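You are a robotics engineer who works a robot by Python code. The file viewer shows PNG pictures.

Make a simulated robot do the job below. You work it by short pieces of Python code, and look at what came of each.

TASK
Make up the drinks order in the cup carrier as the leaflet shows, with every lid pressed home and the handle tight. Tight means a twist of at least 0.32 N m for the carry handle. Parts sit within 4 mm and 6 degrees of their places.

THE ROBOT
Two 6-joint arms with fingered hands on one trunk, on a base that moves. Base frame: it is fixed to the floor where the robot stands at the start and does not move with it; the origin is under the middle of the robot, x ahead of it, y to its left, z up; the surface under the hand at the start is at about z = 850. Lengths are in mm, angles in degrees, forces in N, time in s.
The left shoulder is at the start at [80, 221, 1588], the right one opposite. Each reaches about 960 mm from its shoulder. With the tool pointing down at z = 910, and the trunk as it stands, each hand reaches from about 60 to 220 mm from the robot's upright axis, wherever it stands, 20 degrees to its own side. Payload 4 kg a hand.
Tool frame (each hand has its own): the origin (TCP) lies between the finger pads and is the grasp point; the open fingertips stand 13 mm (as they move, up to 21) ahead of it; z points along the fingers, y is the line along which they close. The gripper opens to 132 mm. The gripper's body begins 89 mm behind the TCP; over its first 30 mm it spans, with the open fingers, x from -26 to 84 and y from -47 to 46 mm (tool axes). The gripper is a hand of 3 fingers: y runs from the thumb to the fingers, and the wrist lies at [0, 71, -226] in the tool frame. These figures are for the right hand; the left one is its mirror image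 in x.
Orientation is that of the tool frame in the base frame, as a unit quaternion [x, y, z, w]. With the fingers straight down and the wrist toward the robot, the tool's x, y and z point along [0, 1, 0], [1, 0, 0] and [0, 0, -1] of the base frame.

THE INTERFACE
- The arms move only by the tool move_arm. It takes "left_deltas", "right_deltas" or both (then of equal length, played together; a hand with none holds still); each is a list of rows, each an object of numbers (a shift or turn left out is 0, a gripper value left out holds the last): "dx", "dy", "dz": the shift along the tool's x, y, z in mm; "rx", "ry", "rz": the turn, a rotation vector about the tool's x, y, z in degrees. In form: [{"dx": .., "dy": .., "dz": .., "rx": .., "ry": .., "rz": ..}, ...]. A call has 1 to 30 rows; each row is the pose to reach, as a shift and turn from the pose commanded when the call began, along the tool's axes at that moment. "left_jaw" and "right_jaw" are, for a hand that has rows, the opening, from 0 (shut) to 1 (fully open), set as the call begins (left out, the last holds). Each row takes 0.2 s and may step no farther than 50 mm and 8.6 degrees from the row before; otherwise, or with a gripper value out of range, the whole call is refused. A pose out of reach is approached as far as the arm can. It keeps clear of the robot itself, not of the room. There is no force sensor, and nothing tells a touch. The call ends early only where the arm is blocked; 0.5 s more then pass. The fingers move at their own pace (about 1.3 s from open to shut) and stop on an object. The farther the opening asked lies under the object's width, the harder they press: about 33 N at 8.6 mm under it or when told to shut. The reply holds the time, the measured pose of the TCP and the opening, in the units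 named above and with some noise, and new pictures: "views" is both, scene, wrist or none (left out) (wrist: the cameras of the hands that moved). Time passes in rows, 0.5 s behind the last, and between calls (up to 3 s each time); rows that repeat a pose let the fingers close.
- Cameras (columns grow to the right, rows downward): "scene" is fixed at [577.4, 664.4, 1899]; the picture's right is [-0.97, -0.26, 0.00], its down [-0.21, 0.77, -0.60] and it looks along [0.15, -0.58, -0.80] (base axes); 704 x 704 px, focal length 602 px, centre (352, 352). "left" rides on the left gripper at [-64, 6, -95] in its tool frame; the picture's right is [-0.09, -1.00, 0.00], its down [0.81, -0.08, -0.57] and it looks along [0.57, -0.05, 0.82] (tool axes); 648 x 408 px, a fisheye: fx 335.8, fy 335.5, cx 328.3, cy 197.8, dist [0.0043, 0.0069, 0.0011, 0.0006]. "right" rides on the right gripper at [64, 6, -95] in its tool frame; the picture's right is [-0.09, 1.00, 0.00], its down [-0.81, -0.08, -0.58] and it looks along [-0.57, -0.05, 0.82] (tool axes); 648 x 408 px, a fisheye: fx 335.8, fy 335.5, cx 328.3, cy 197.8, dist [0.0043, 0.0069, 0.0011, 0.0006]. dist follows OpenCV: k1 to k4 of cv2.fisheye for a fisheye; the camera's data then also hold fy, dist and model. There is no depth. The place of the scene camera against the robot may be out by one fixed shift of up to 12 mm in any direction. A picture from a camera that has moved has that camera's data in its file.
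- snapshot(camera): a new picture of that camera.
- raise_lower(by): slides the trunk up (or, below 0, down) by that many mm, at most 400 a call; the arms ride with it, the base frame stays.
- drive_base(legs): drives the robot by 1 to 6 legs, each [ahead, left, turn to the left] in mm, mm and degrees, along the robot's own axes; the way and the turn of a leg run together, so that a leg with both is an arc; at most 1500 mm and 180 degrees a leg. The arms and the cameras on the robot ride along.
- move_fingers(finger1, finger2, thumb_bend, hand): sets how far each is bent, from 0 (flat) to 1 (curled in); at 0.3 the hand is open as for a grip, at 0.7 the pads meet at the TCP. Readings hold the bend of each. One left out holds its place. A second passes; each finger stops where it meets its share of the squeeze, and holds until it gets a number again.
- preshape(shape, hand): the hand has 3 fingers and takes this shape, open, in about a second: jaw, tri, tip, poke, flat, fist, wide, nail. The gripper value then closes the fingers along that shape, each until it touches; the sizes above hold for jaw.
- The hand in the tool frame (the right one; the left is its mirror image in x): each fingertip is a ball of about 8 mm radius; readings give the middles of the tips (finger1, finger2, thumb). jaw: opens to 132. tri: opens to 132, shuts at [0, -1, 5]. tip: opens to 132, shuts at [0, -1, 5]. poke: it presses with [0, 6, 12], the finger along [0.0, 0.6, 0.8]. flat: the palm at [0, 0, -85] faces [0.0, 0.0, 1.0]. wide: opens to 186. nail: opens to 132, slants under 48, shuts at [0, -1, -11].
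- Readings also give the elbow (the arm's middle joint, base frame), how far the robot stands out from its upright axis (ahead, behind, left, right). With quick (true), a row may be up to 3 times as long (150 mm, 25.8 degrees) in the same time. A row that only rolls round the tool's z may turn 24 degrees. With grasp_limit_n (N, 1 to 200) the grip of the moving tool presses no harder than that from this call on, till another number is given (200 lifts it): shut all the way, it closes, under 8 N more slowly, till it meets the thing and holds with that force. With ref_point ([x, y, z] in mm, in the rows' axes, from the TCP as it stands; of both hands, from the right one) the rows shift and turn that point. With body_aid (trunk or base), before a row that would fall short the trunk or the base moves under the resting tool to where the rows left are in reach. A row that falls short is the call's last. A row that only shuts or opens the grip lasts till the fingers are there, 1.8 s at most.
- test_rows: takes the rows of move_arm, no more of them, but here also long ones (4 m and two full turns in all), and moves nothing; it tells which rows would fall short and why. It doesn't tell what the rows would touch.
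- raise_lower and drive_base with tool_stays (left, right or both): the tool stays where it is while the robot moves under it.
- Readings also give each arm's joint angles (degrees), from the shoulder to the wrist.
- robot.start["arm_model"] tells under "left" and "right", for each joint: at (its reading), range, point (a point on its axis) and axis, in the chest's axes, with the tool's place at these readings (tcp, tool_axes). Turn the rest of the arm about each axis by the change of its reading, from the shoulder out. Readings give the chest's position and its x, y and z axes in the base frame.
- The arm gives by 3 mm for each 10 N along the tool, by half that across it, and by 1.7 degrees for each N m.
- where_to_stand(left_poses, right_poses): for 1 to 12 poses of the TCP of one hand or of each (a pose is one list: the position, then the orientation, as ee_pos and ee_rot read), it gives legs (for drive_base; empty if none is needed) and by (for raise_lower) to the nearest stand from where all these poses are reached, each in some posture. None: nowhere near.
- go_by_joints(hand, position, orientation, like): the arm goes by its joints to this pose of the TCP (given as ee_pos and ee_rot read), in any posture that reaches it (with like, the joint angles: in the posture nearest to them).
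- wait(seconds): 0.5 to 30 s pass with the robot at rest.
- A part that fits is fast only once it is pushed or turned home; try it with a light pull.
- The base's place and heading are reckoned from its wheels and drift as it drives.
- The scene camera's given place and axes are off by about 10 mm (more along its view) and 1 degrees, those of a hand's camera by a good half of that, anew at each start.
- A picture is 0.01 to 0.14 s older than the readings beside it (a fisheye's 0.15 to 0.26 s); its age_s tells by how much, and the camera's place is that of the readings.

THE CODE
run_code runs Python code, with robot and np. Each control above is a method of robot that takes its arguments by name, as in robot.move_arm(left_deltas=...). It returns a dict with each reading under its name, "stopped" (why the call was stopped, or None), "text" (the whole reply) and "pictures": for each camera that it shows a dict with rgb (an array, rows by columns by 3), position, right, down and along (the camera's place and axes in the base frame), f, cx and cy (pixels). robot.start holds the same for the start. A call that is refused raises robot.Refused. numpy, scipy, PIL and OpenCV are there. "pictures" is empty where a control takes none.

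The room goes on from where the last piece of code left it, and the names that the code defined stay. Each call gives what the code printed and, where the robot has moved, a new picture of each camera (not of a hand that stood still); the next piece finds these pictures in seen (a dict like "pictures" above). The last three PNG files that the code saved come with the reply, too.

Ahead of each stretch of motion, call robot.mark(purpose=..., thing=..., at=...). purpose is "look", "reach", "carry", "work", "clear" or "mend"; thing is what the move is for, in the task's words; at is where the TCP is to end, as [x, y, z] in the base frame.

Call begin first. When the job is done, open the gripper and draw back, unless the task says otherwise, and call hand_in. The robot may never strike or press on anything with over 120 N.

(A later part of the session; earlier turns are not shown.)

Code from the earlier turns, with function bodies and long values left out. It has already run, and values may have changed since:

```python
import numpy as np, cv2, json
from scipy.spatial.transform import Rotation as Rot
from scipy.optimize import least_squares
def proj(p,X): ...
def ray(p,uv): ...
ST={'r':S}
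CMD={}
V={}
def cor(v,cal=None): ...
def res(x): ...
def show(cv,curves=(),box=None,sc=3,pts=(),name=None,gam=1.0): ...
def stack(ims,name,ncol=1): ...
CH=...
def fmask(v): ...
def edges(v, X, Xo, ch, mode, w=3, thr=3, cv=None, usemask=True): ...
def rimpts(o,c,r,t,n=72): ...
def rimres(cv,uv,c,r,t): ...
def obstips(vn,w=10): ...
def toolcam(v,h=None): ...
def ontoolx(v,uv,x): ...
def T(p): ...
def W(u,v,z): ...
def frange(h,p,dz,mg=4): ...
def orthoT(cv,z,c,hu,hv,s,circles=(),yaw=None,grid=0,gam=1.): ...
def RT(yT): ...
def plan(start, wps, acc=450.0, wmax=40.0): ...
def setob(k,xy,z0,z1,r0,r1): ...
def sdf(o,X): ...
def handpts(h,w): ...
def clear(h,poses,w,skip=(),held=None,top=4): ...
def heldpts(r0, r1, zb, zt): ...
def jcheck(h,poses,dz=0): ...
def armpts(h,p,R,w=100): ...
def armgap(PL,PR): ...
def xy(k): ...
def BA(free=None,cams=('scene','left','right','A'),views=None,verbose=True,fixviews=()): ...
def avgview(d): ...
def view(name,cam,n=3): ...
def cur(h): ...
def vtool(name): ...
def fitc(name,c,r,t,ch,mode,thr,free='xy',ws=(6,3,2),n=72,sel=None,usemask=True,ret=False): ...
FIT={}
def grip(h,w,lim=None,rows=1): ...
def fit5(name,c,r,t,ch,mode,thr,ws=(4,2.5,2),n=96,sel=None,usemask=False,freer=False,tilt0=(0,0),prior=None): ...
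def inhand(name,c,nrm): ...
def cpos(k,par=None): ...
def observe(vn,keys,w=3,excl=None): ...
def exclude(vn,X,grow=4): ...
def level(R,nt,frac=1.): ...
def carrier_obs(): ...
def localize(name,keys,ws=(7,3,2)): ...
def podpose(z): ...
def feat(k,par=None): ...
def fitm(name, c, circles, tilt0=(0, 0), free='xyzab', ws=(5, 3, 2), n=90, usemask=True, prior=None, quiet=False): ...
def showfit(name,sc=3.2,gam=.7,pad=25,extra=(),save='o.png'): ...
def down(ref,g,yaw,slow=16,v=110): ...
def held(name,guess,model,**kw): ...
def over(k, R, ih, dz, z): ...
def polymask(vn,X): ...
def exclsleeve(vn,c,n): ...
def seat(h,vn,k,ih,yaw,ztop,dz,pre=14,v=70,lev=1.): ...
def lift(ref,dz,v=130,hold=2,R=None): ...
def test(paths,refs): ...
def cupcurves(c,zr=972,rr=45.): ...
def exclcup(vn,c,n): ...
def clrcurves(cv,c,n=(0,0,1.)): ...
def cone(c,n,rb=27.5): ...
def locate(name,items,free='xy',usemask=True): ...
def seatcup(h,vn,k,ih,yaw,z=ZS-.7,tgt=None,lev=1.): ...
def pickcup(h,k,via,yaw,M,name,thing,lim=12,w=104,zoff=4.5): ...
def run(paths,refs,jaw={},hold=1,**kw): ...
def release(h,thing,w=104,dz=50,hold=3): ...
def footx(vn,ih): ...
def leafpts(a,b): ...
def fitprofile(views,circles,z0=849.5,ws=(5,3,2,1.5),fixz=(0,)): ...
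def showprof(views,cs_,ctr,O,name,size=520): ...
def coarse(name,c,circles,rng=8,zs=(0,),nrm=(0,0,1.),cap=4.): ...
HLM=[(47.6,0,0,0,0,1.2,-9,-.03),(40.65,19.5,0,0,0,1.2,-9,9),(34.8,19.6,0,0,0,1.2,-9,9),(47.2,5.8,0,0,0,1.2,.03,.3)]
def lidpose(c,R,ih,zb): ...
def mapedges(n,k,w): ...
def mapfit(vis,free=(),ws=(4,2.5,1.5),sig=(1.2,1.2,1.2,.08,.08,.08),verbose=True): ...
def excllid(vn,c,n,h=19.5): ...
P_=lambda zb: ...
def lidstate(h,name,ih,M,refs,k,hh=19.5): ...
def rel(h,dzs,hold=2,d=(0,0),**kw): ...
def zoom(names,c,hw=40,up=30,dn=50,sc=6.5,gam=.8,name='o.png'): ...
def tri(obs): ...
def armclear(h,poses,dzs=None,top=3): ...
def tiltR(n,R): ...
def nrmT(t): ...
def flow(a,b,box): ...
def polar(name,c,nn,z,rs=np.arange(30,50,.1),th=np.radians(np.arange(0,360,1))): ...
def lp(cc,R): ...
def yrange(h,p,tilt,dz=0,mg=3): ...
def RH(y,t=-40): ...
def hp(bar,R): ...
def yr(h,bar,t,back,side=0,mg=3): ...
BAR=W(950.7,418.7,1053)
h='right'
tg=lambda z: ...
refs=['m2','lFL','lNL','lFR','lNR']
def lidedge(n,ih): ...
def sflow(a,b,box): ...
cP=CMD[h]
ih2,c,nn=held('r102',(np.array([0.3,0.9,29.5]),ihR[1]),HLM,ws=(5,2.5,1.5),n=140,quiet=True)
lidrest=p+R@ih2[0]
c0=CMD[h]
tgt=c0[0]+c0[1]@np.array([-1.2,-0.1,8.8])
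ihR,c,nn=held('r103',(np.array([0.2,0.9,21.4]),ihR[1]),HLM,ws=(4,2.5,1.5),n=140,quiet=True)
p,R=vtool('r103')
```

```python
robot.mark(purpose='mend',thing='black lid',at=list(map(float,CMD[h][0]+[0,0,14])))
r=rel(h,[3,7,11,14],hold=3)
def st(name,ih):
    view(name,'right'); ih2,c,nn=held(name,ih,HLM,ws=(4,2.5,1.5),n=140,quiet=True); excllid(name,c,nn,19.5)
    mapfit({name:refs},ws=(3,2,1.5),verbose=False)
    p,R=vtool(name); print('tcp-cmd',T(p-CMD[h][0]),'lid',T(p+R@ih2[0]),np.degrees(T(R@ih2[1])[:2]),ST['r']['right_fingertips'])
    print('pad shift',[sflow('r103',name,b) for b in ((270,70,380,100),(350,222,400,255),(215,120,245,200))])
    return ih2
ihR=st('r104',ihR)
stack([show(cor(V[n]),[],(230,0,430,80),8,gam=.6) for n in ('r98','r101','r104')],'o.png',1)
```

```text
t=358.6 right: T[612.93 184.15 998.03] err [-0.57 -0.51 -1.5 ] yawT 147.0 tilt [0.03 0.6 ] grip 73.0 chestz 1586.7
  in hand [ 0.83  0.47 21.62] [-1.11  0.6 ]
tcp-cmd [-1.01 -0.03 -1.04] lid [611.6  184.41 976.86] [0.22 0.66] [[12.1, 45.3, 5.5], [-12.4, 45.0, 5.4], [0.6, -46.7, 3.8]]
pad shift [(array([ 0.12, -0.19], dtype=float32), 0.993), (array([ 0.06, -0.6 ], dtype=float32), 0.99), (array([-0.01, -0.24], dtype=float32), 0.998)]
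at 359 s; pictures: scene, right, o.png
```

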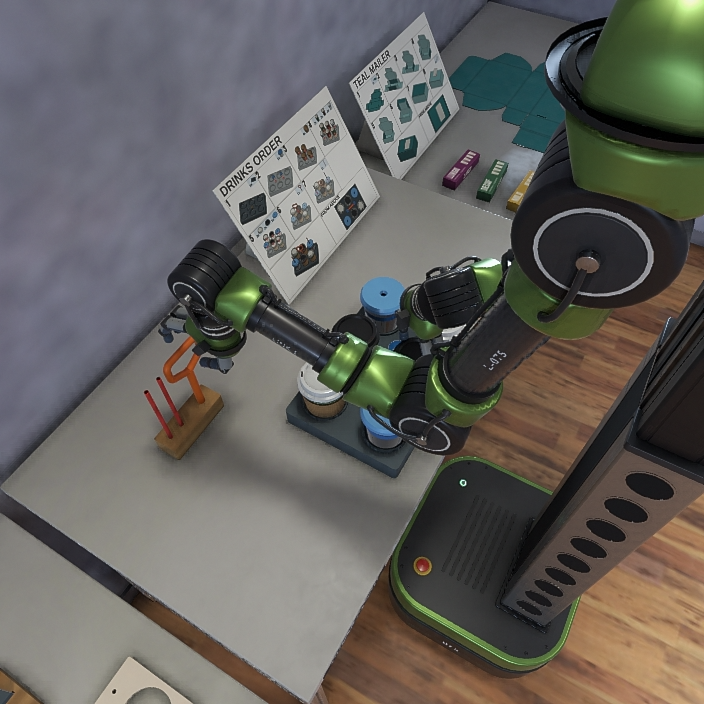

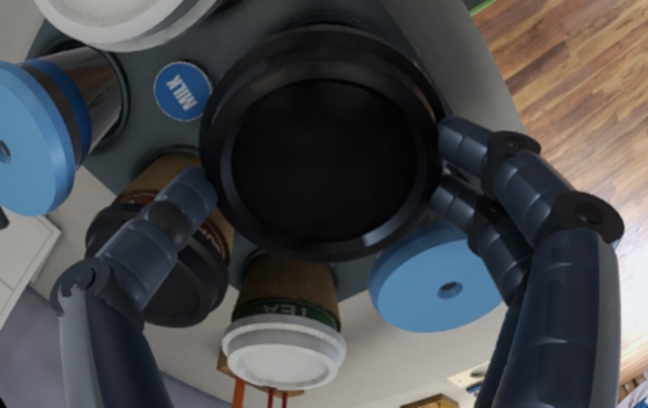

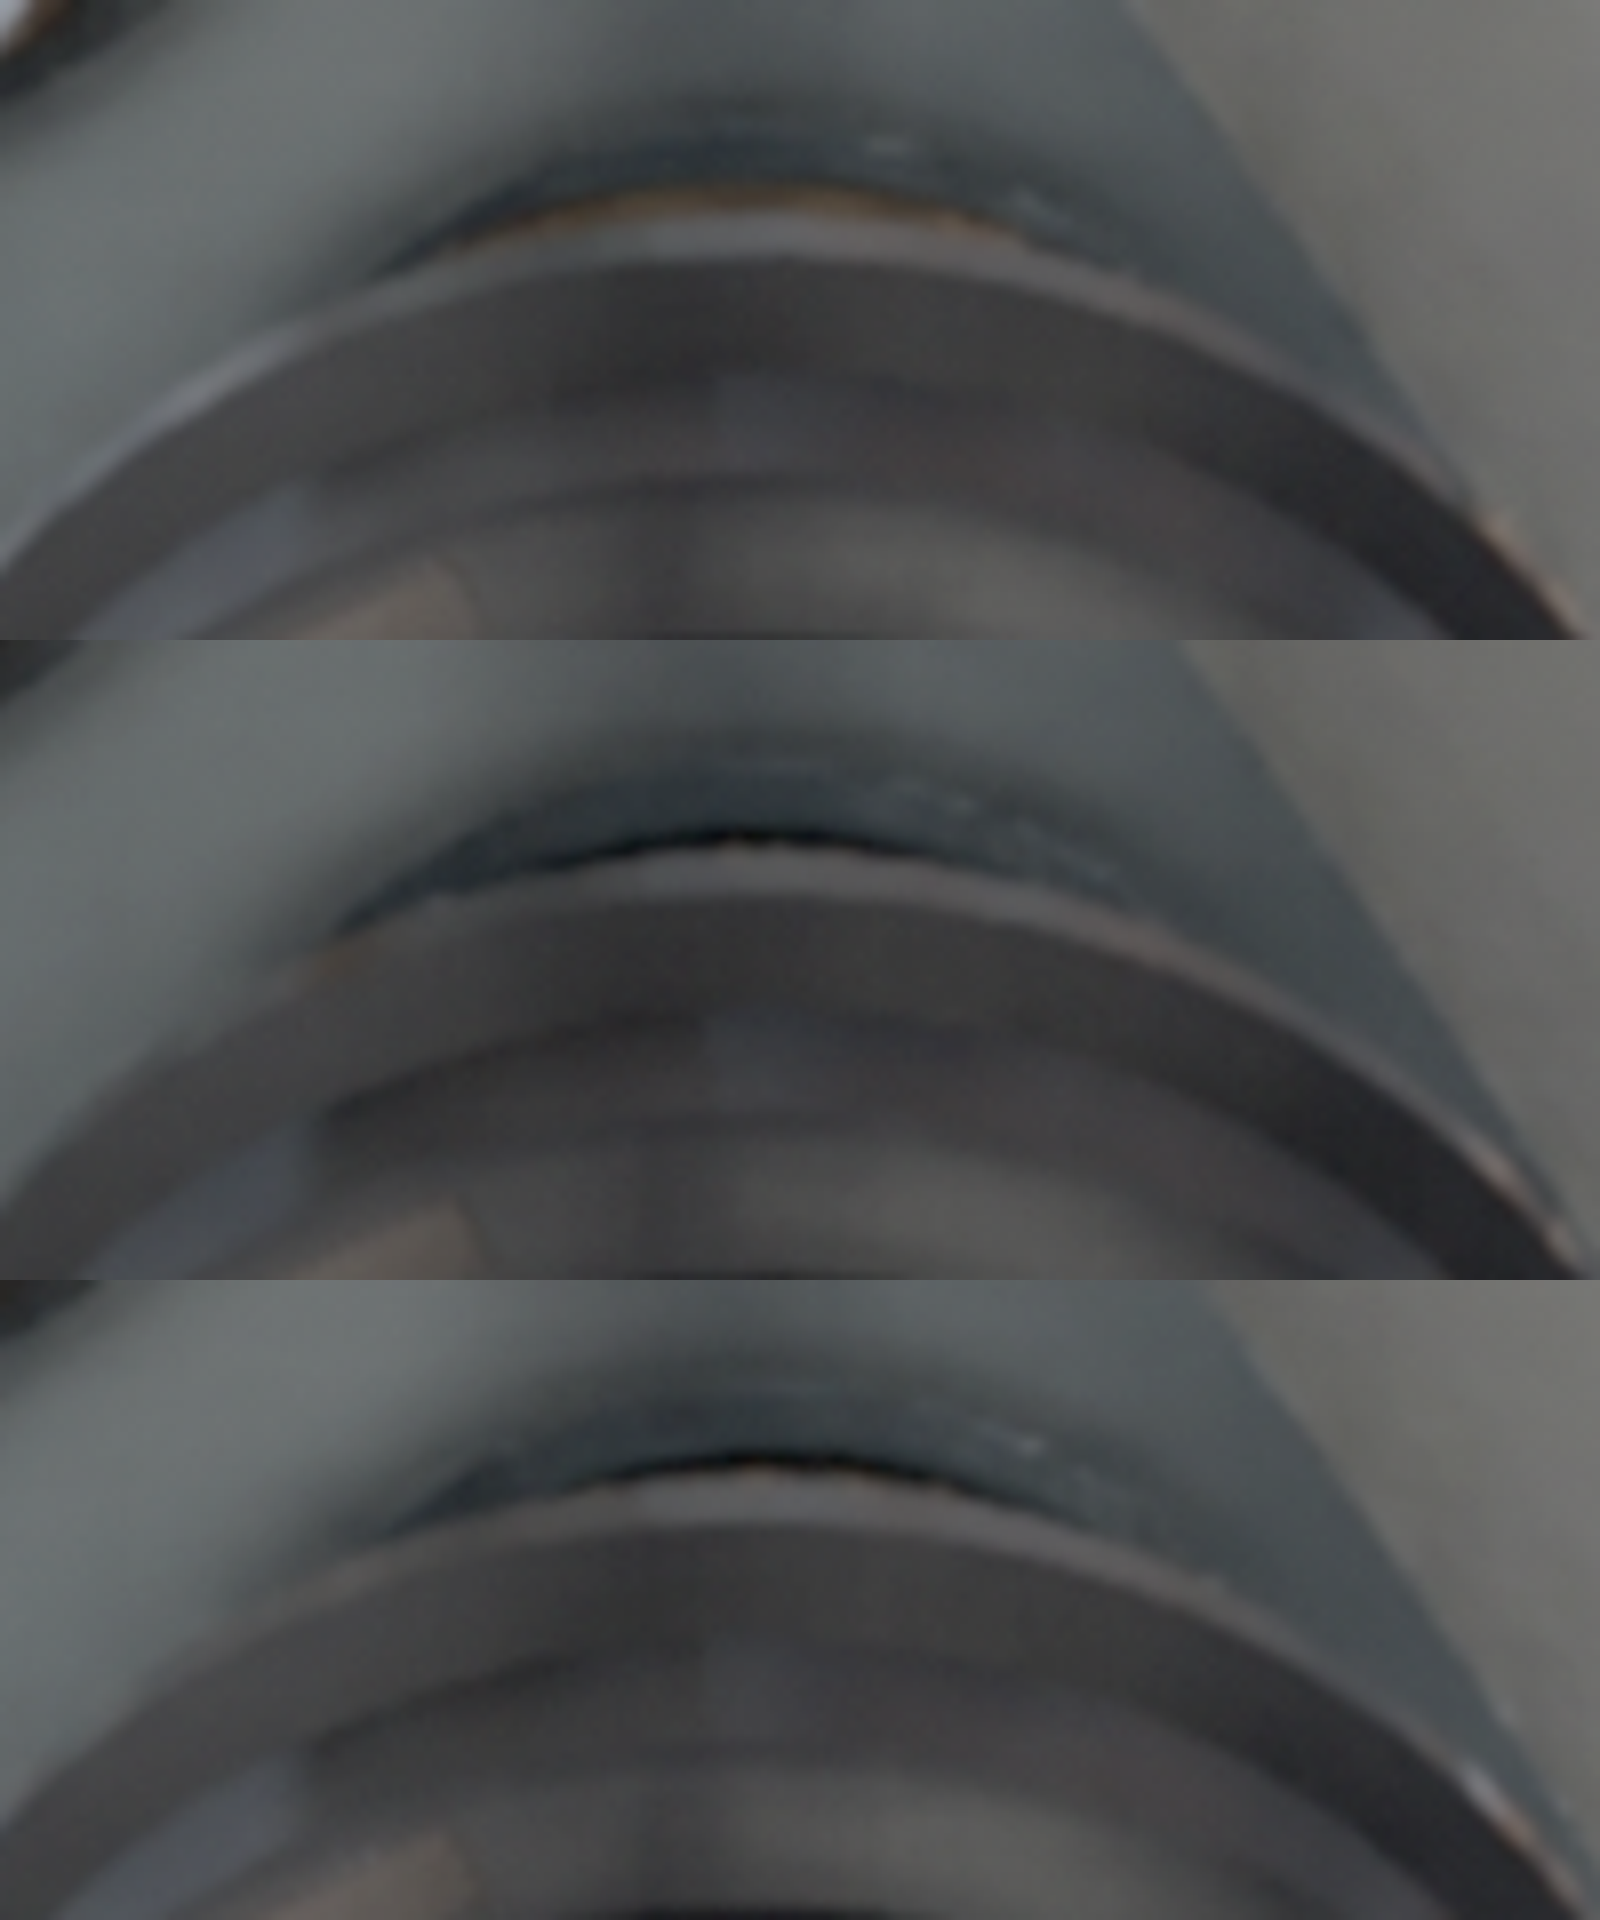

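```python
import matplotlib
```

```text
Traceback (most recent call last):
  File "code208", line 1, in <module>
    import matplotlib
ModuleNotFoundError: No module named 'matplotlib'
at 359 s; pictures: none, as the robot has not moved
```

```python
def ringstrip(n,cen,z,a0,a1,r0,r1,sc=24,gam=.55):
    cv=cor(V[n]); aa=np.radians(np.linspace(a0,a1,900)); rr=np.linspace(r1,r0,int((r1-r0)*sc))
    A,Rr=np.meshgrid(aa,rr); X=np.stack([cen[0]+Rr*np.cos(A),cen[1]+Rr*np.sin(A),z+0*A],-1).reshape(-1,3)
    uv=proj(cv,X).reshape(*A.shape,2).astype(np.float32)
    im=cv2.remap(V[n]['f32'].astype(np.float32),uv[...,0],uv[...,1],cv2.INTER_CUBIC); im=(255*(np.clip(im,0,255)/255)**gam).astype(np.uint8)
    for r_ in range(int(r0),int(r1)+1,2): cv2.putText(im,str(r_),(0,int((r1-r_)*sc)+5),0,.5,(255,255,0),1)
    cv2.putText(im,n,(60,25),0,.8,(0,255,0),2); return im
cen=W(610.6,183.8,0); d=cor(V['r104'])['position']-cen; a=np.degrees(np.arctan2(d[1],d[0]))
stack([ringstrip(n,cen,895,a-50,a+50,34,50) for n in ('r98','r99','r102','r101','r103','r104')],'o.png',2)
```

```text
at 359 s; pictures: o.png
```

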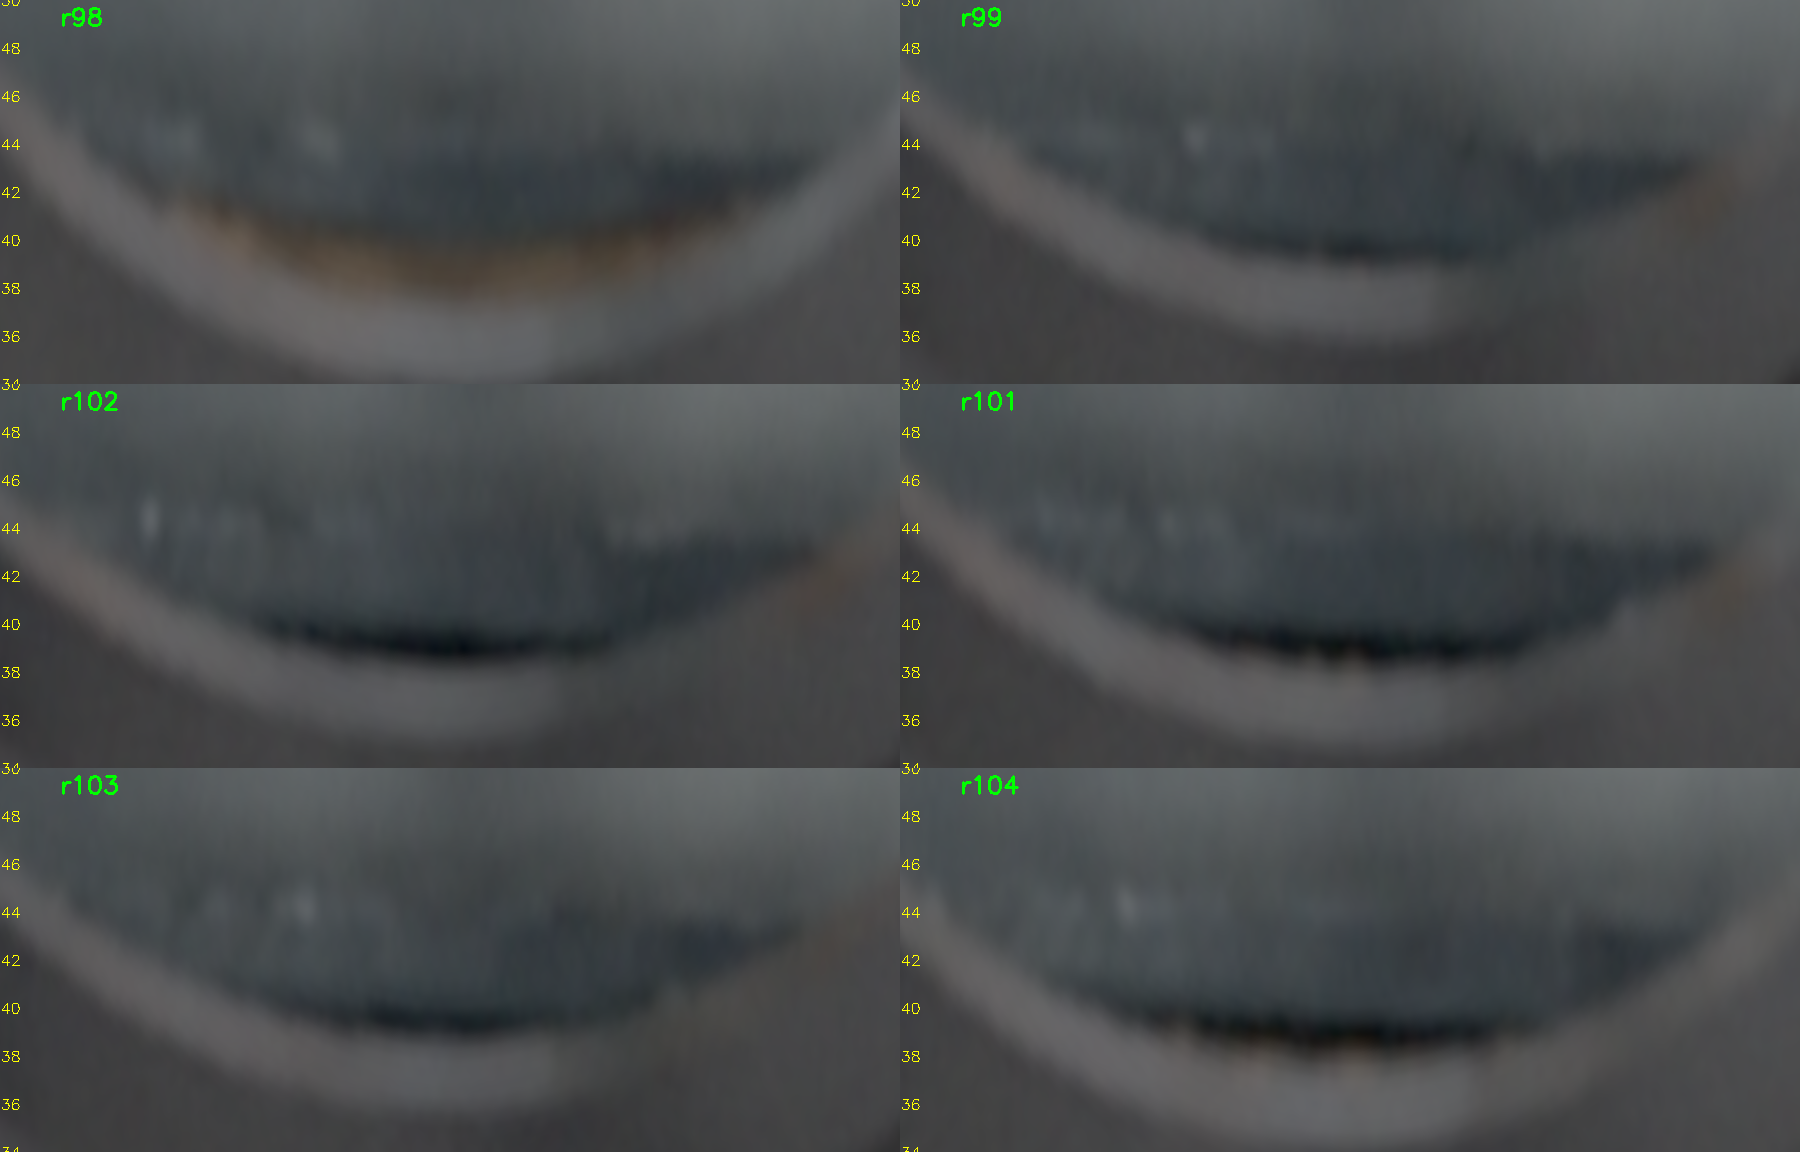

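```python
c0=CMD[h]
robot.mark(purpose='mend',thing='black lid',at=list(map(float,c0[0]+[0,0,-24.5])))
p,R=vtool('r104'); dd=T(lidrest-(p+R@ihR[0]))[:2]*.7; print(dd)
P=[(c0[0]+W(dd[0],dd[1],z),c0[1]) for z in (-4,-9,-12.5,-15,-18,-21.5,-24.5)]
r=run({h:P},{h:c0},hold=3,check=False)
ihR=st('r105',ihR)
```

```text
[-0.18  0.49]
t=360.9 right: T[612.25 186.26 983.26] err [-1.06  1.12  8.23] yawT 146.9 tilt [0.12 0.82] grip 72.3 chestz 1587.2
  in hand [ 1.13  0.22 19.6 ] [-1.39  0.44]
tcp-cmd [-1.36  0.55  8.05] lid [611.14 185.14 963.46] [0.45 0.6 ] [[11.9, 45.3, 3.6], [-11.4, 44.0, 4.4], [0.6, -46.7, 3.8]]
pad shift [(array([-1.36,  0.97], dtype=float32), 0.986), (array([-0.76,  2.7 ], dtype=float32), 0.999), (array([-2.62,  2.04], dtype=float32), 0.996)]
at 361 s; pictures: scene, right
```

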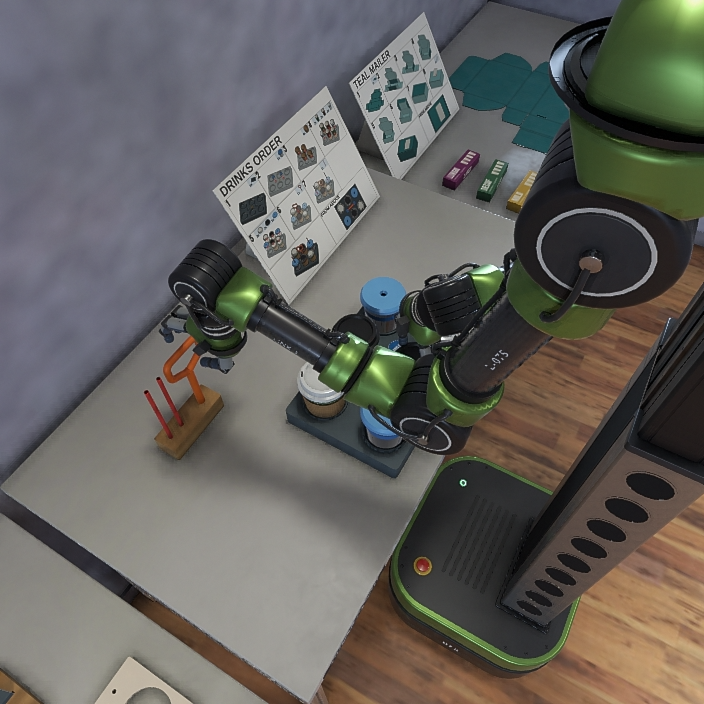

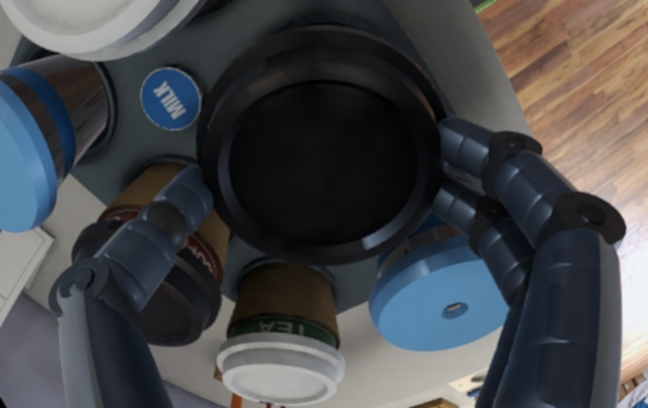

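```python
robot.mark(purpose='work',thing='black lid',at=list(map(float,CMD[h][0]+[0,0,19.3])))
r=rel(h,[5,10.5,15.5,19.3],hold=3)
ihR=st('r106',(np.array([0.8,0.4,21.]),ihR[1]))
stack([ringstrip(n,cen,895,a-50,a+50,34,50) for n in ('r102','r101','r104','r106')],'o.png',2)
```

```text
t=362.4 right: T[612.62 185.21 993.77] err [-0.7   0.06 -0.56] yawT 146.9 tilt [-0.02  0.62] grip 72.4 chestz 1588.1
  in hand [ 0.88  0.24 21.45] [-1.09  0.16]
tcp-cmd [-1.    0.   -0.56] lid [611.58 184.76 972.31] [0.59 0.43] [[11.7, 44.9, 5.1], [-11.4, 44.0, 4.4], [0.6, -46.7, 3.8]]
pad shift [(array([-0.95, -0.12], dtype=float32), 0.996), (array([-1.11,  0.12], dtype=float32), 0.986), (array([-1.14, -0.09], dtype=float32), 0.996)]
at 363 s; pictures: scene, right, o.png
```

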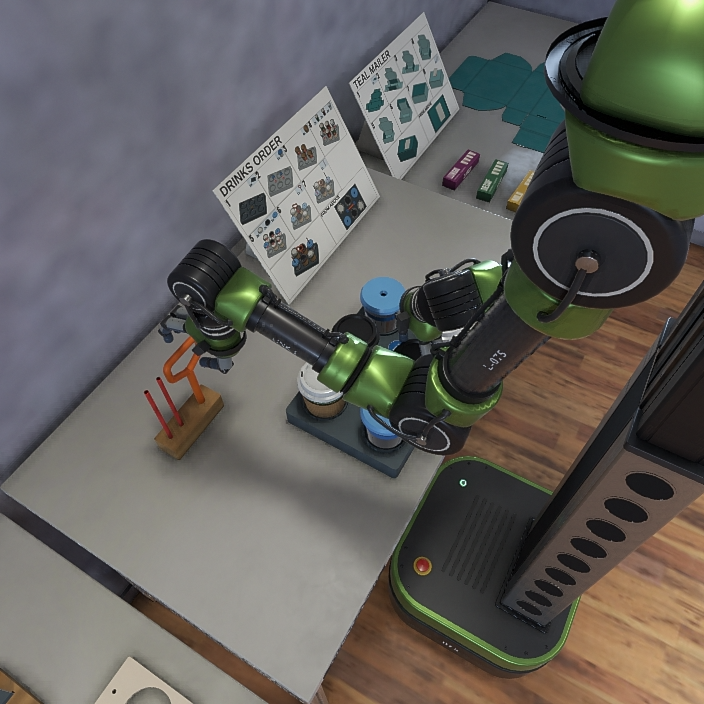

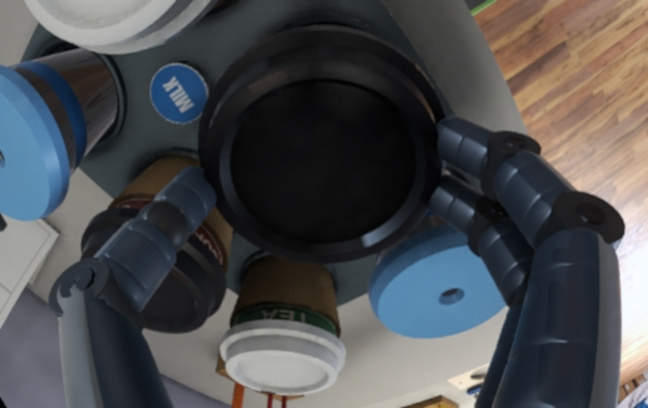

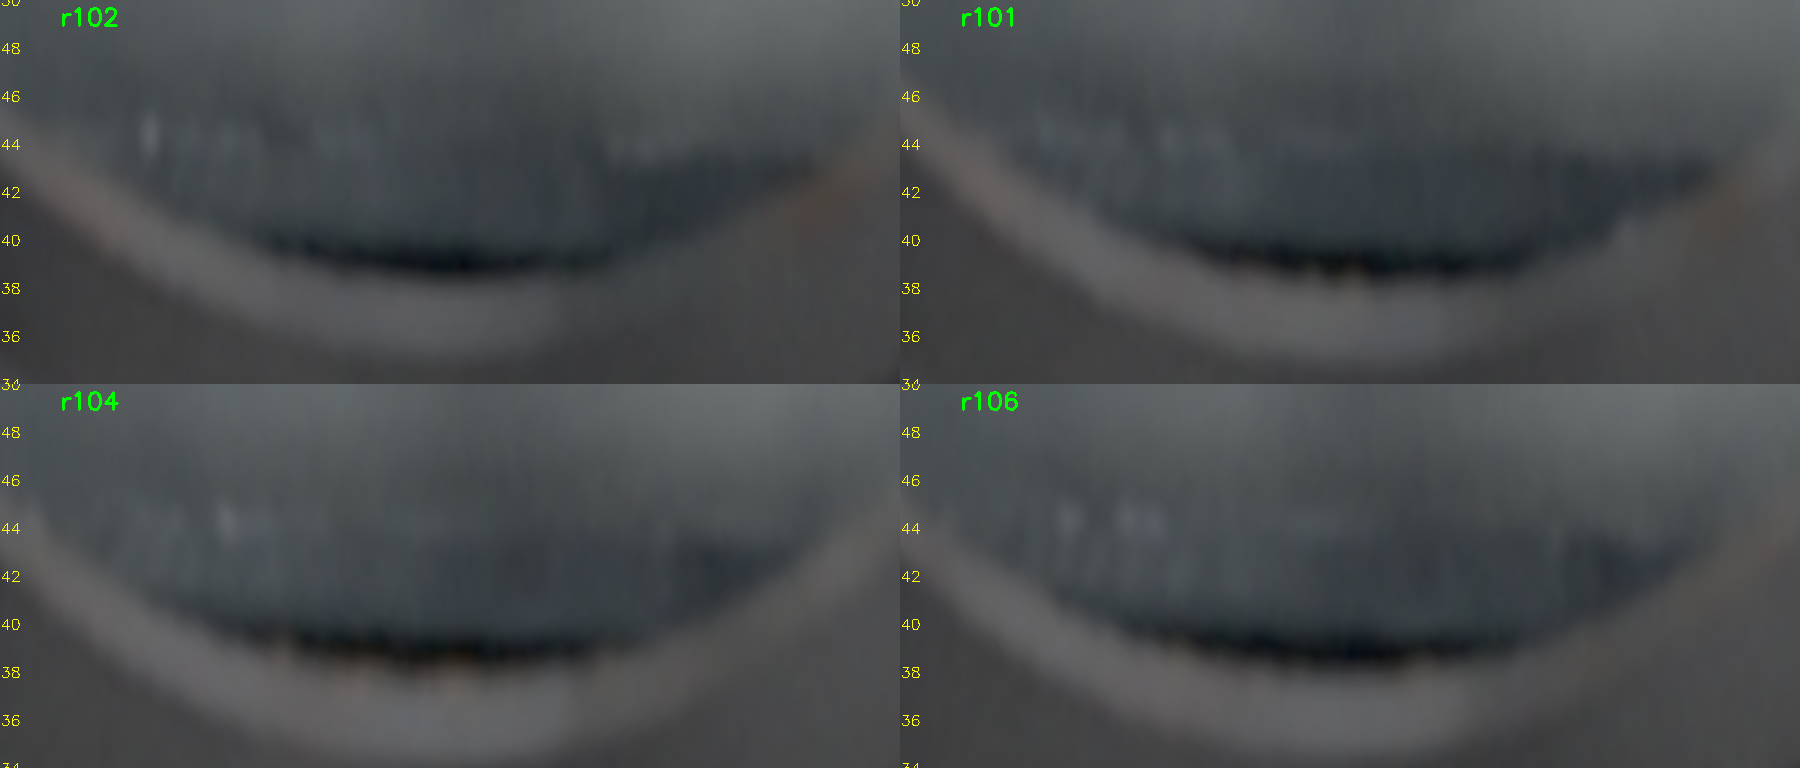

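```python
print(T(BAR))
view('l93','left',n=5); view('s106','scene',n=6)
cv=cor(V['l93'])
def hmodel(bar,yaw=90,ax=np.array([0,0,1.])):
    e=W(np.cos(np.radians(yaw)),np.sin(np.radians(yaw)),0); e=e-ax*(e@ax); e/=np.linalg.norm(e)
    pts=[(-38,0),(38,0),(38,-37),(0,-57),(-38,-37),(-38,0)]
    seg=[np.linspace(bar+e*a[0]+ax*a[1],bar+e*b[0]+ax*b[1],30) for a,b in zip(pts,pts[1:])]+[np.linspace(bar-57*ax,bar-163*ax,60)]
    return np.vstack(seg)
show(cv,[hmodel(BAR)],None,3,name='o.png',gam=.8);
```

```text
[ 950.7  418.7 1053. ]
at 363 s; pictures: o.png
```

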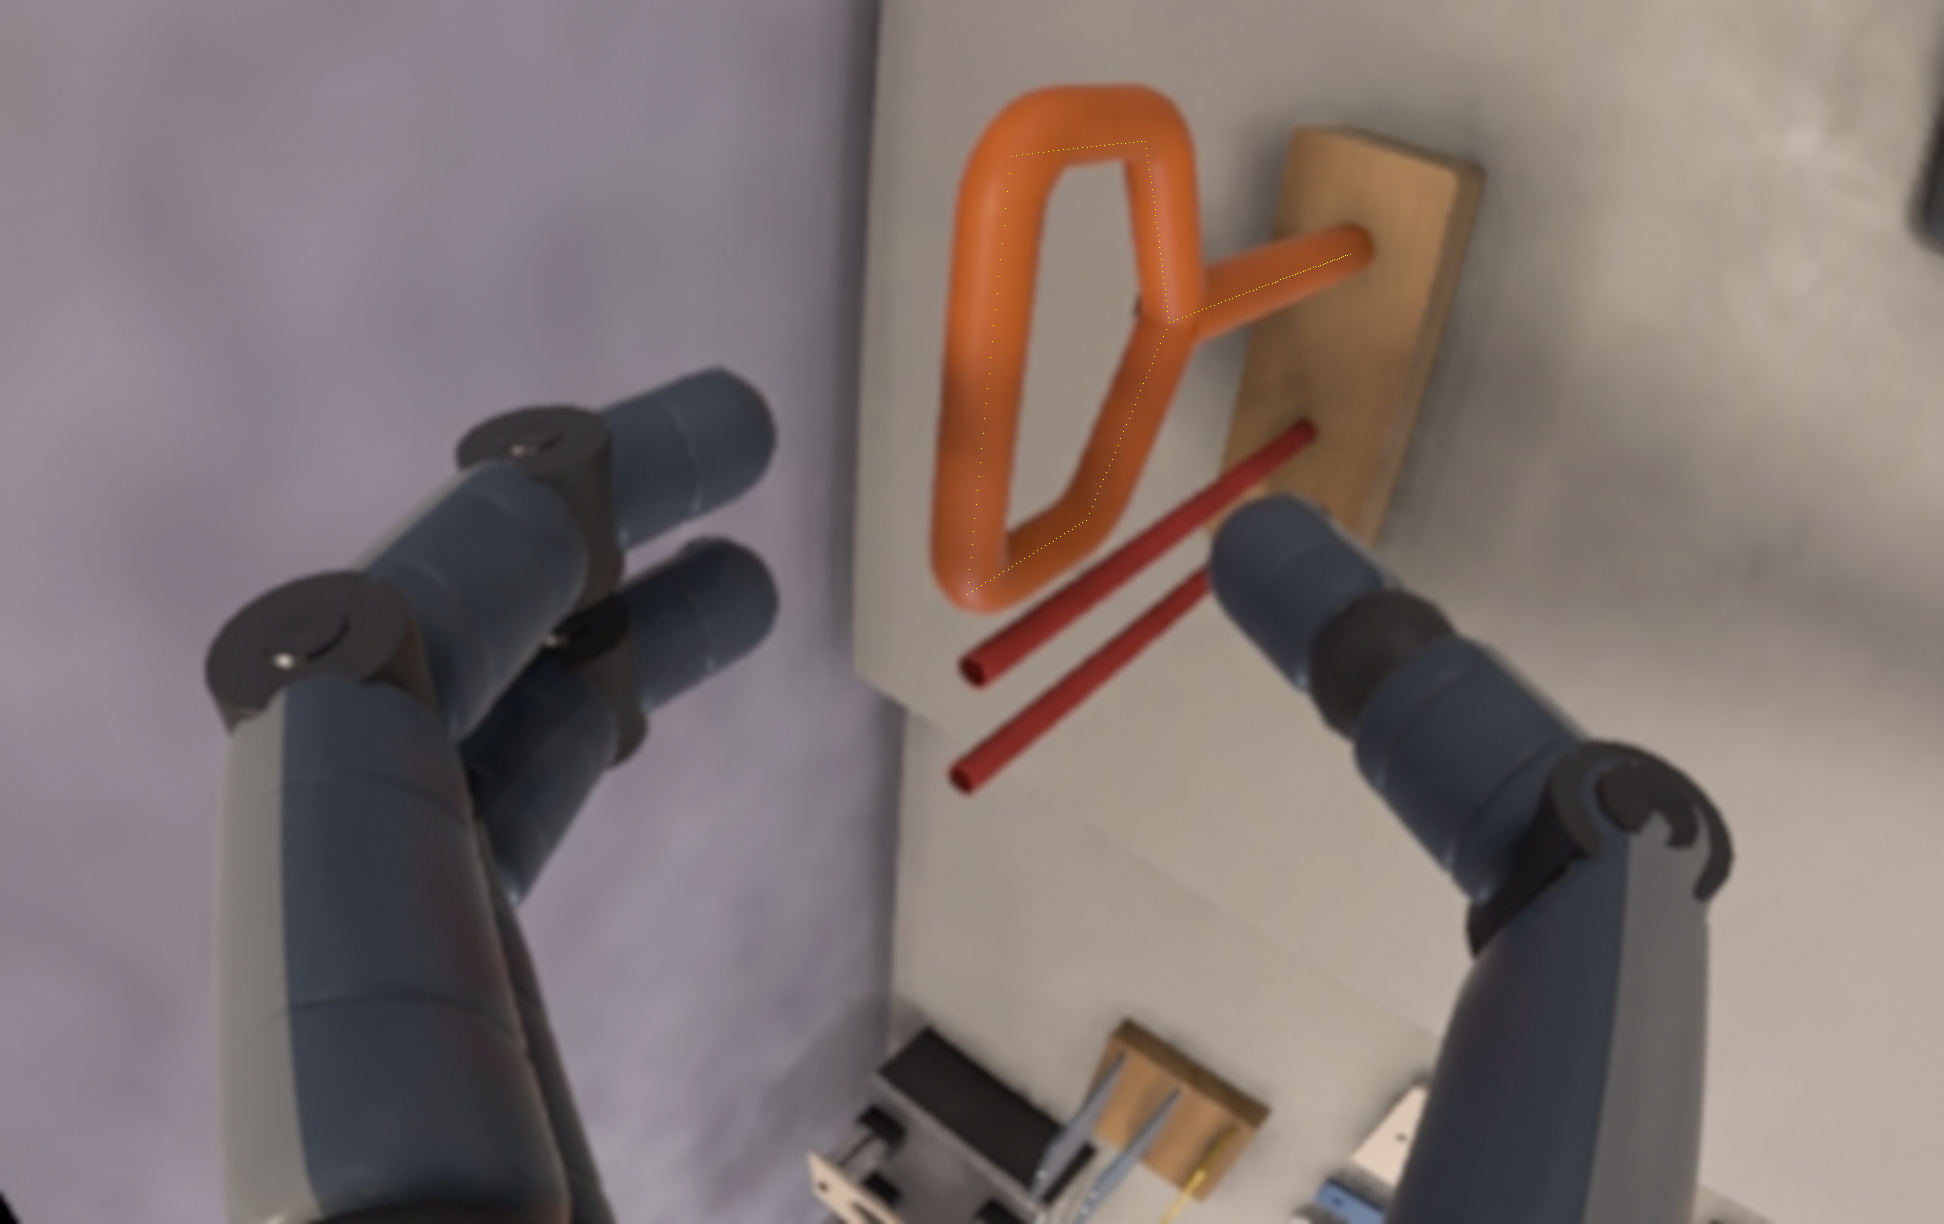

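```python
print(CH.keys()); 
CH['org']=lambda f:(f[...,0]-f[...,2])/(f.sum(-1)+30)*300
CH['red']=lambda f:(f[...,0]-f[...,1])/(f.sum(-1)+30)*300
def silpts(o,A,B,r,n,t0=0.,t1=1.):
    X=A+(B-A)*np.linspace(t0,t1,n)[:,None]; d=(B-A)/np.linalg.norm(B-A); w=X-o; wp=w-np.outer(w@d,d); D=np.linalg.norm(wp,axis=1,keepdims=True); wp/=D; s=np.cross(d,wp)
    return [(X+r*(sg*s*np.sqrt(1-(r/D)**2)-wp*r/D),sg*s) for sg in (1,-1)]
def raysof(cv,uv): return np.array([ray(cv,u) for u in uv])
def linres(o,rays,A,B,r):
    d=(B-A)/np.linalg.norm(B-A); n=np.cross(rays,d); n/=np.linalg.norm(n,axis=1,keepdims=True); return np.abs(n@(A-o))-r
def hframe(x):
    Rh=Rot.from_rotvec(np.radians([x[4],x[5],0])).as_matrix(); e=W(np.cos(np.radians(x[3])),np.sin(np.radians(x[3])),0)
    return np.array(x[:3]),Rh@e,Rh@np.array([0,0,1.])
def hsegs(x,sh,low=160):
    c,e,ax=hframe(x); hw,zp,zf,r,rs=sh; P=lambda a,b:c+e*a+ax*b
    return [(P(-hw,0),P(hw,0),r,.22,.78),(P(-hw,0),P(-hw,-zp),r,.4,.75),(P(hw,0),P(hw,-zp),r,.4,.75),(P(-hw,-zp),P(0,-zf),r,.25,.7),(P(hw,-zp),P(0,-zf),r,.25,.7),(P(0,-zf),P(0,-low),rs,.15,.95)]
def hedges(n,segs,w,ch='red',thr=2.5):
    v=V[n]; cv=cor(v); o=cv['position']; out=[]
    for i,(A,B,r,t0,t1) in enumerate(segs):
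        L=np.linalg.norm(np.subtract(*proj(cv,np.array([A,B]))))*(t1-t0); npt=int(np.clip(L/2.5,5,40))
        for X,s in silpts(o,A,B,r,npt,t0,t1):
            uv,idx=edges(v,X,X+s*.5,ch,-1,w,thr,cv)
            if len(uv)<3: continue
            ry=raysof(cv,uv); ok=np.ones(len(uv),bool)
            for j,(A2,B2,r2,*_) in enumerate(segs):
                if j!=i:
                    Q=np.linspace(A2,B2,40)-o; dist=np.linalg.norm(np.cross(Q[None],ry[:,None]),axis=2).min(1); ok&=dist>r2+1.5
            if ok.sum()>=3: out.append((n,i,uv[ok],ry[ok],o,cv['f']/np.linalg.norm(X.mean(0)-o)))
    return out
def hfit(names,x0,sh,freeshape=False,ws=(7,4,2.5),low=160,prior=(5,5,5,5,3,3),quiet=False):
    x=np.array(x0,float); sh=np.array(sh,float)
    for w in ws:
        O=[o for n in names for o in hedges(n,hsegs(x,sh,low),w if V[n]['cam']!='scene' else min(w,2.5))]
        def f(y,det=False):
            sg=hsegs(y[:6],y[6:] if freeshape else sh,low); e=[linres(o,ry,*sg[i][:3])*k for n,i,uv,ry,o,k in O]
            if det: return e
            return np.r_[np.concatenate(e)/.4,(y[:6]-x0)/np.array(prior),(y[6:]-sh)/3 if freeshape else []]
        s=least_squares(f,np.r_[x,sh] if freeshape else x,loss='soft_l1',f_scale=1.5); x=s.x[:6]
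        if freeshape: sh=s.x[6:]
    FIT['O']=O
    if not quiet: print('bar',T(x[:3]),'yaw',round(x[3],2),'lean',np.degrees(T(hframe(x)[2])[:2]),'shape',sh,[(o[0],o[1],len(e),round(float(np.median(e)),2)) for o,e in zip(O,f(s.x,True))])
    return x,sh
def hshow(n,x,sh,low=160,sc=4,pad=20,gam=.8,name=None):
    cv=cor(V[n]); cur_=[X for A,B,r,*_ in hsegs(x,sh,low) for X,s in silpts(cv['position'],A,B,r,40)]; u=proj(cv,np.vstack(cur_)); b=np.clip(np.r_[u.min(0)-pad,u.max(0)+pad],0,[cv['rgb'].shape[1],cv['rgb'].shape[0]]*2)
    return show(cv,[np.vstack(cur_)],b,sc,[o[2] for o in FIT['O'] if o[0]==n],name,gam)
# which views see the handle
for n,v in V.items():
    cv=cor(v); X=np.array([BAR,BAR-[0,0,120]]); u=proj(cv,X); H_,W_=v['rgb'].shape[:2]
    if ((X-cv['position'])@np.array(cv['R'])[2]>0).all() and (u>15).all() and (u[:,0]<W_-15).all() and (u[:,1]<H_-15).all():
        px=[CH['red'](v['f32'][int(a[1]),int(a[0])]) for a in u] if 'f32' in v else [0]
        if min(px)>45: print(n,round(np.linalg.norm(BAR-cv['position'])),T(cv['position']).round(),end=' | ')
```

```text
dict_keys(['g', 'blue', 'yel', 'brown', 'min', 'red'])
s0 1073 [ 393.  786. 1893.] | sA 1073 [ 393.  786. 1893.] | lB 281 [ 740.  483. 1227.] | s1 1073 [ 393.  786. 1893.] | s2 1073 [ 393.  786. 1893.] | s3 1073 [ 393.  786. 1893.] | l23 295 [ 693.  340. 1171.] | s5 1073 [ 393.  786. 1893.] | s6 1073 [ 393.  786. 1893.] | s7 1073 [ 393.  786. 1893.] | s8 1073 [ 393.  786. 1893.] | s188 1073 [ 393.  786. 1893.] | s205 1073 [ 393.  786. 1893.] | s52 1073 [ 393.  786. 1893.] | s53 1073 [ 393.  786. 1893.] | s55 1073 [ 393.  786. 1893.] | s56 1073 [ 393.  786. 1893.] | s57 1073 [ 393.  786. 1893.] | s58 1073 [ 393.  786. 1893.] | s60 1073 [ 393.  786. 1893.] | s61 1073 [ 393.  786. 1893.] | l63 245 [1022.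  601. 1201.] | s63 1073 [ 393.  786. 1893.] | s67 1073 [ 393.  786. 1893.] | s80 1073 [ 393.  786. 1893.] | s82 1073 [ 393.  786. 1893.] | s83 1073 [ 393.  786. 1893.] | s85 1073 [ 393.  786. 1893.] | s87 1073 [ 393.  786. 1893.] | s88 1073 [ 393.  786. 1893.] | l91 159 [ 864.  354. 1169.] | s91 1073 [ 393.  786. 1893.] | s92 1073 [ 393.  786. 1893.] | l92 158 [ 864.  355. 1169.] | s93 1073 [ 393.  786. 1893.] | s95 1073 [ 393.  786. 1893.] | s101 1073 [ 393.  786. 1893.] | l93 158 [ 864.  354. 1168.] | s106 1073 [ 393.  786. 1893.] |
at 363 s; pictures: none, as the robot has not moved
```

```python
x0=np.r_[BAR,90,0,0]; sh0=[38,37,57,7,6.5]
xH,SH=hfit(['l93','l92','l63','lB','l23','s88'],x0,sh0,True)
xH,SH=hfit(['l93','l92','l63','lB','l23','s88'],xH,SH,True,ws=(3,2))
stack([hshow('l93',xH,SH,sc=4),hshow('l63',xH,SH,sc=4),hshow('lB',xH,SH,sc=5),hshow('s88',xH,SH,sc=7)],'o.png',2)
```

```text
bar [ 950.81  418.28 1055.98] yaw 89.47 lean [-0.13 -0.09] shape [40.25 40.08 60.03  5.92  6.9 ] [('l93', 0, 35, 2.14), ('l93', 0, 35, -2.25), ('l93', 1, 5, 2.36), ('l93', 1, 4, -1.9), ('l93', 2, 5, 0.7), ('l93', 2, 7, -1.24), ('l93', 3, 10, 2.2), ('l93', 3, 11, -1.92), ('l93', 4, 13, -1.12), ('l93', 4, 13, 0.65), ('l93', 5, 16, 1.85), ('l93', 5, 19, -1.02), ('l92', 0, 35, -0.68), ('l92', 0, 35, 0.79), ('l92', 1, 6, 0.28), ('l92', 1, 4, -0.04), ('l92', 2, 5, -0.06), ('l92', 2, 7, -0.81), ('l92', 3, 11, -0.43), ('l92', 3, 11, 0.79), ('l92', 4, 13, 0.23), ('l92', 4, 13, -0.67), ('l92', 5, 17, 0.68), ('l92', 5, 19, -0.1), ('l63', 0, 17, -0.11), ('l63', 0, 10, -0.13), ('l63', 1, 5, -0.75), ('l63', 2, 3, 0.4), ('l63', 3, 9, -0.25), ('l63', 3, 9, -0.54), ('l63', 5, 19, 0.12), ('l63', 5, 22, -0.83), ('lB', 0, 21, 0.61), ('lB', 0, 21, 0.63), ('lB', 1, 5, -1.21), ('lB', 1, 5, 0.7), ('lB',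 2, 5, -0.35), ('lB', 3, 8, -0.59), ('lB', 3, 8, -0.02), ('lB', 4, 7, -0.27), ('lB', 4, 7, -0.39), ('lB', 5, 18, -0.3), ('lB', 5, 18, -0.05), ('l23', 0, 20, -0.13), ('l23', 0, 16, 0.41), ('l23', 3, 8, -0.79), ('l23', 3, 8, 1.15), ('l23', 4, 8, -0.46), ('l23', 4, 8, 0.64), ('l23', 5, 24, -1.25), ('l23', 5, 24, 0.84), ('s88', 0, 10, -0.18), ('s88', 0, 10, 0.42), ('s88', 1, 5, -0.76), ('s88', 1, 4, 0.61), ('s88', 2, 3, -0.43), ('s88', 2, 5, 0.34), ('s88', 3, 5, -0.31), ('s88', 3, 5, 0.39), ('s88', 4, 5, 0.05), ('s88', 4, 5, -0.08), ('s88', 5, 9, -0.36), ('s88', 5, 9, 0.28)]
bar [ 950.98  418.42 1056.11] yaw 89.63 lean [-0.02 -0.04] shape [40.14 39.98 60.32  5.93  6.83] [('l93', 0, 19, 2.53), ('l93', 0, 13, -2.27), ('l93', 1, 4, -2.22), ('l93', 2, 5, 0.67), ('l93', 2, 7, -1.24), ('l93', 3, 9, -2.23), ('l93', 4, 13, -1.17), ('l93', 4, 13, 0.68), ('l93', 5, 14, 2.0), ('l93', 5, 19, -1.02), ('l92', 0, 35, -0.23), ('l92', 0, 35, 0.34), ('l92', 1, 6, 0.64), ('l92', 1, 4, -0.36), ('l92', 2, 5, -0.09), ('l92', 2, 7, -0.81), ('l92', 3, 11, -0.09), ('l92', 3, 11, 0.47), ('l92', 4, 13, 0.19), ('l92', 4, 13, -0.65), ('l92', 5, 16, 0.83), ('l92', 5, 19, -0.28), ('l63', 0, 17, -0.01), ('l63', 0, 10, -0.25), ('l63', 1, 5, -0.95), ('l63', 2, 3, 0.42), ('l63', 3, 9, -0.15), ('l63', 3, 9, -0.66), ('l63', 5, 19, 0.11), ('l63', 5, 22, -0.74), ('lB', 0, 21, 0.87), ('lB', 0, 21, 0.37), ('lB', 1, 5, -0.86), ('lB', 1, 5, 0.35), ('lB', 2, 5, -0.34), ('lB', 3, 8, -0.39), ('lB', 3, 8, -0.22), ('lB', 4, 7, -0.29), ('lB', 4, 7, -0.43), ('lB', 5, 18, -0.21), ('lB', 5, 18, -0.03), ('l23', 0, 20, 0.08), ('l23', 0, 16, 0.17), ('l23', 3, 8, -0.69), ('l23', 3, 8, 0.95), ('l23', 4, 8, -0.49), ('l23', 4, 7, 0.63), ('l23', 5, 24, -1.15), ('l23', 5, 24, 0.86), ('s88', 0, 10, -0.07), ('s88', 0, 10, 0.29), ('s88',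 1, 5, -0.58), ('s88', 1, 4, 0.43), ('s88', 2, 3, -0.42), ('s88', 2, 5, 0.32), ('s88', 3, 5, -0.22), ('s88', 3, 5, 0.3), ('s88', 4, 5, 0.03), ('s88', 4, 5, -0.07), ('s88', 5, 9, -0.3), ('s88', 5, 9, 0.26)]
at 363 s; pictures: o.png
```

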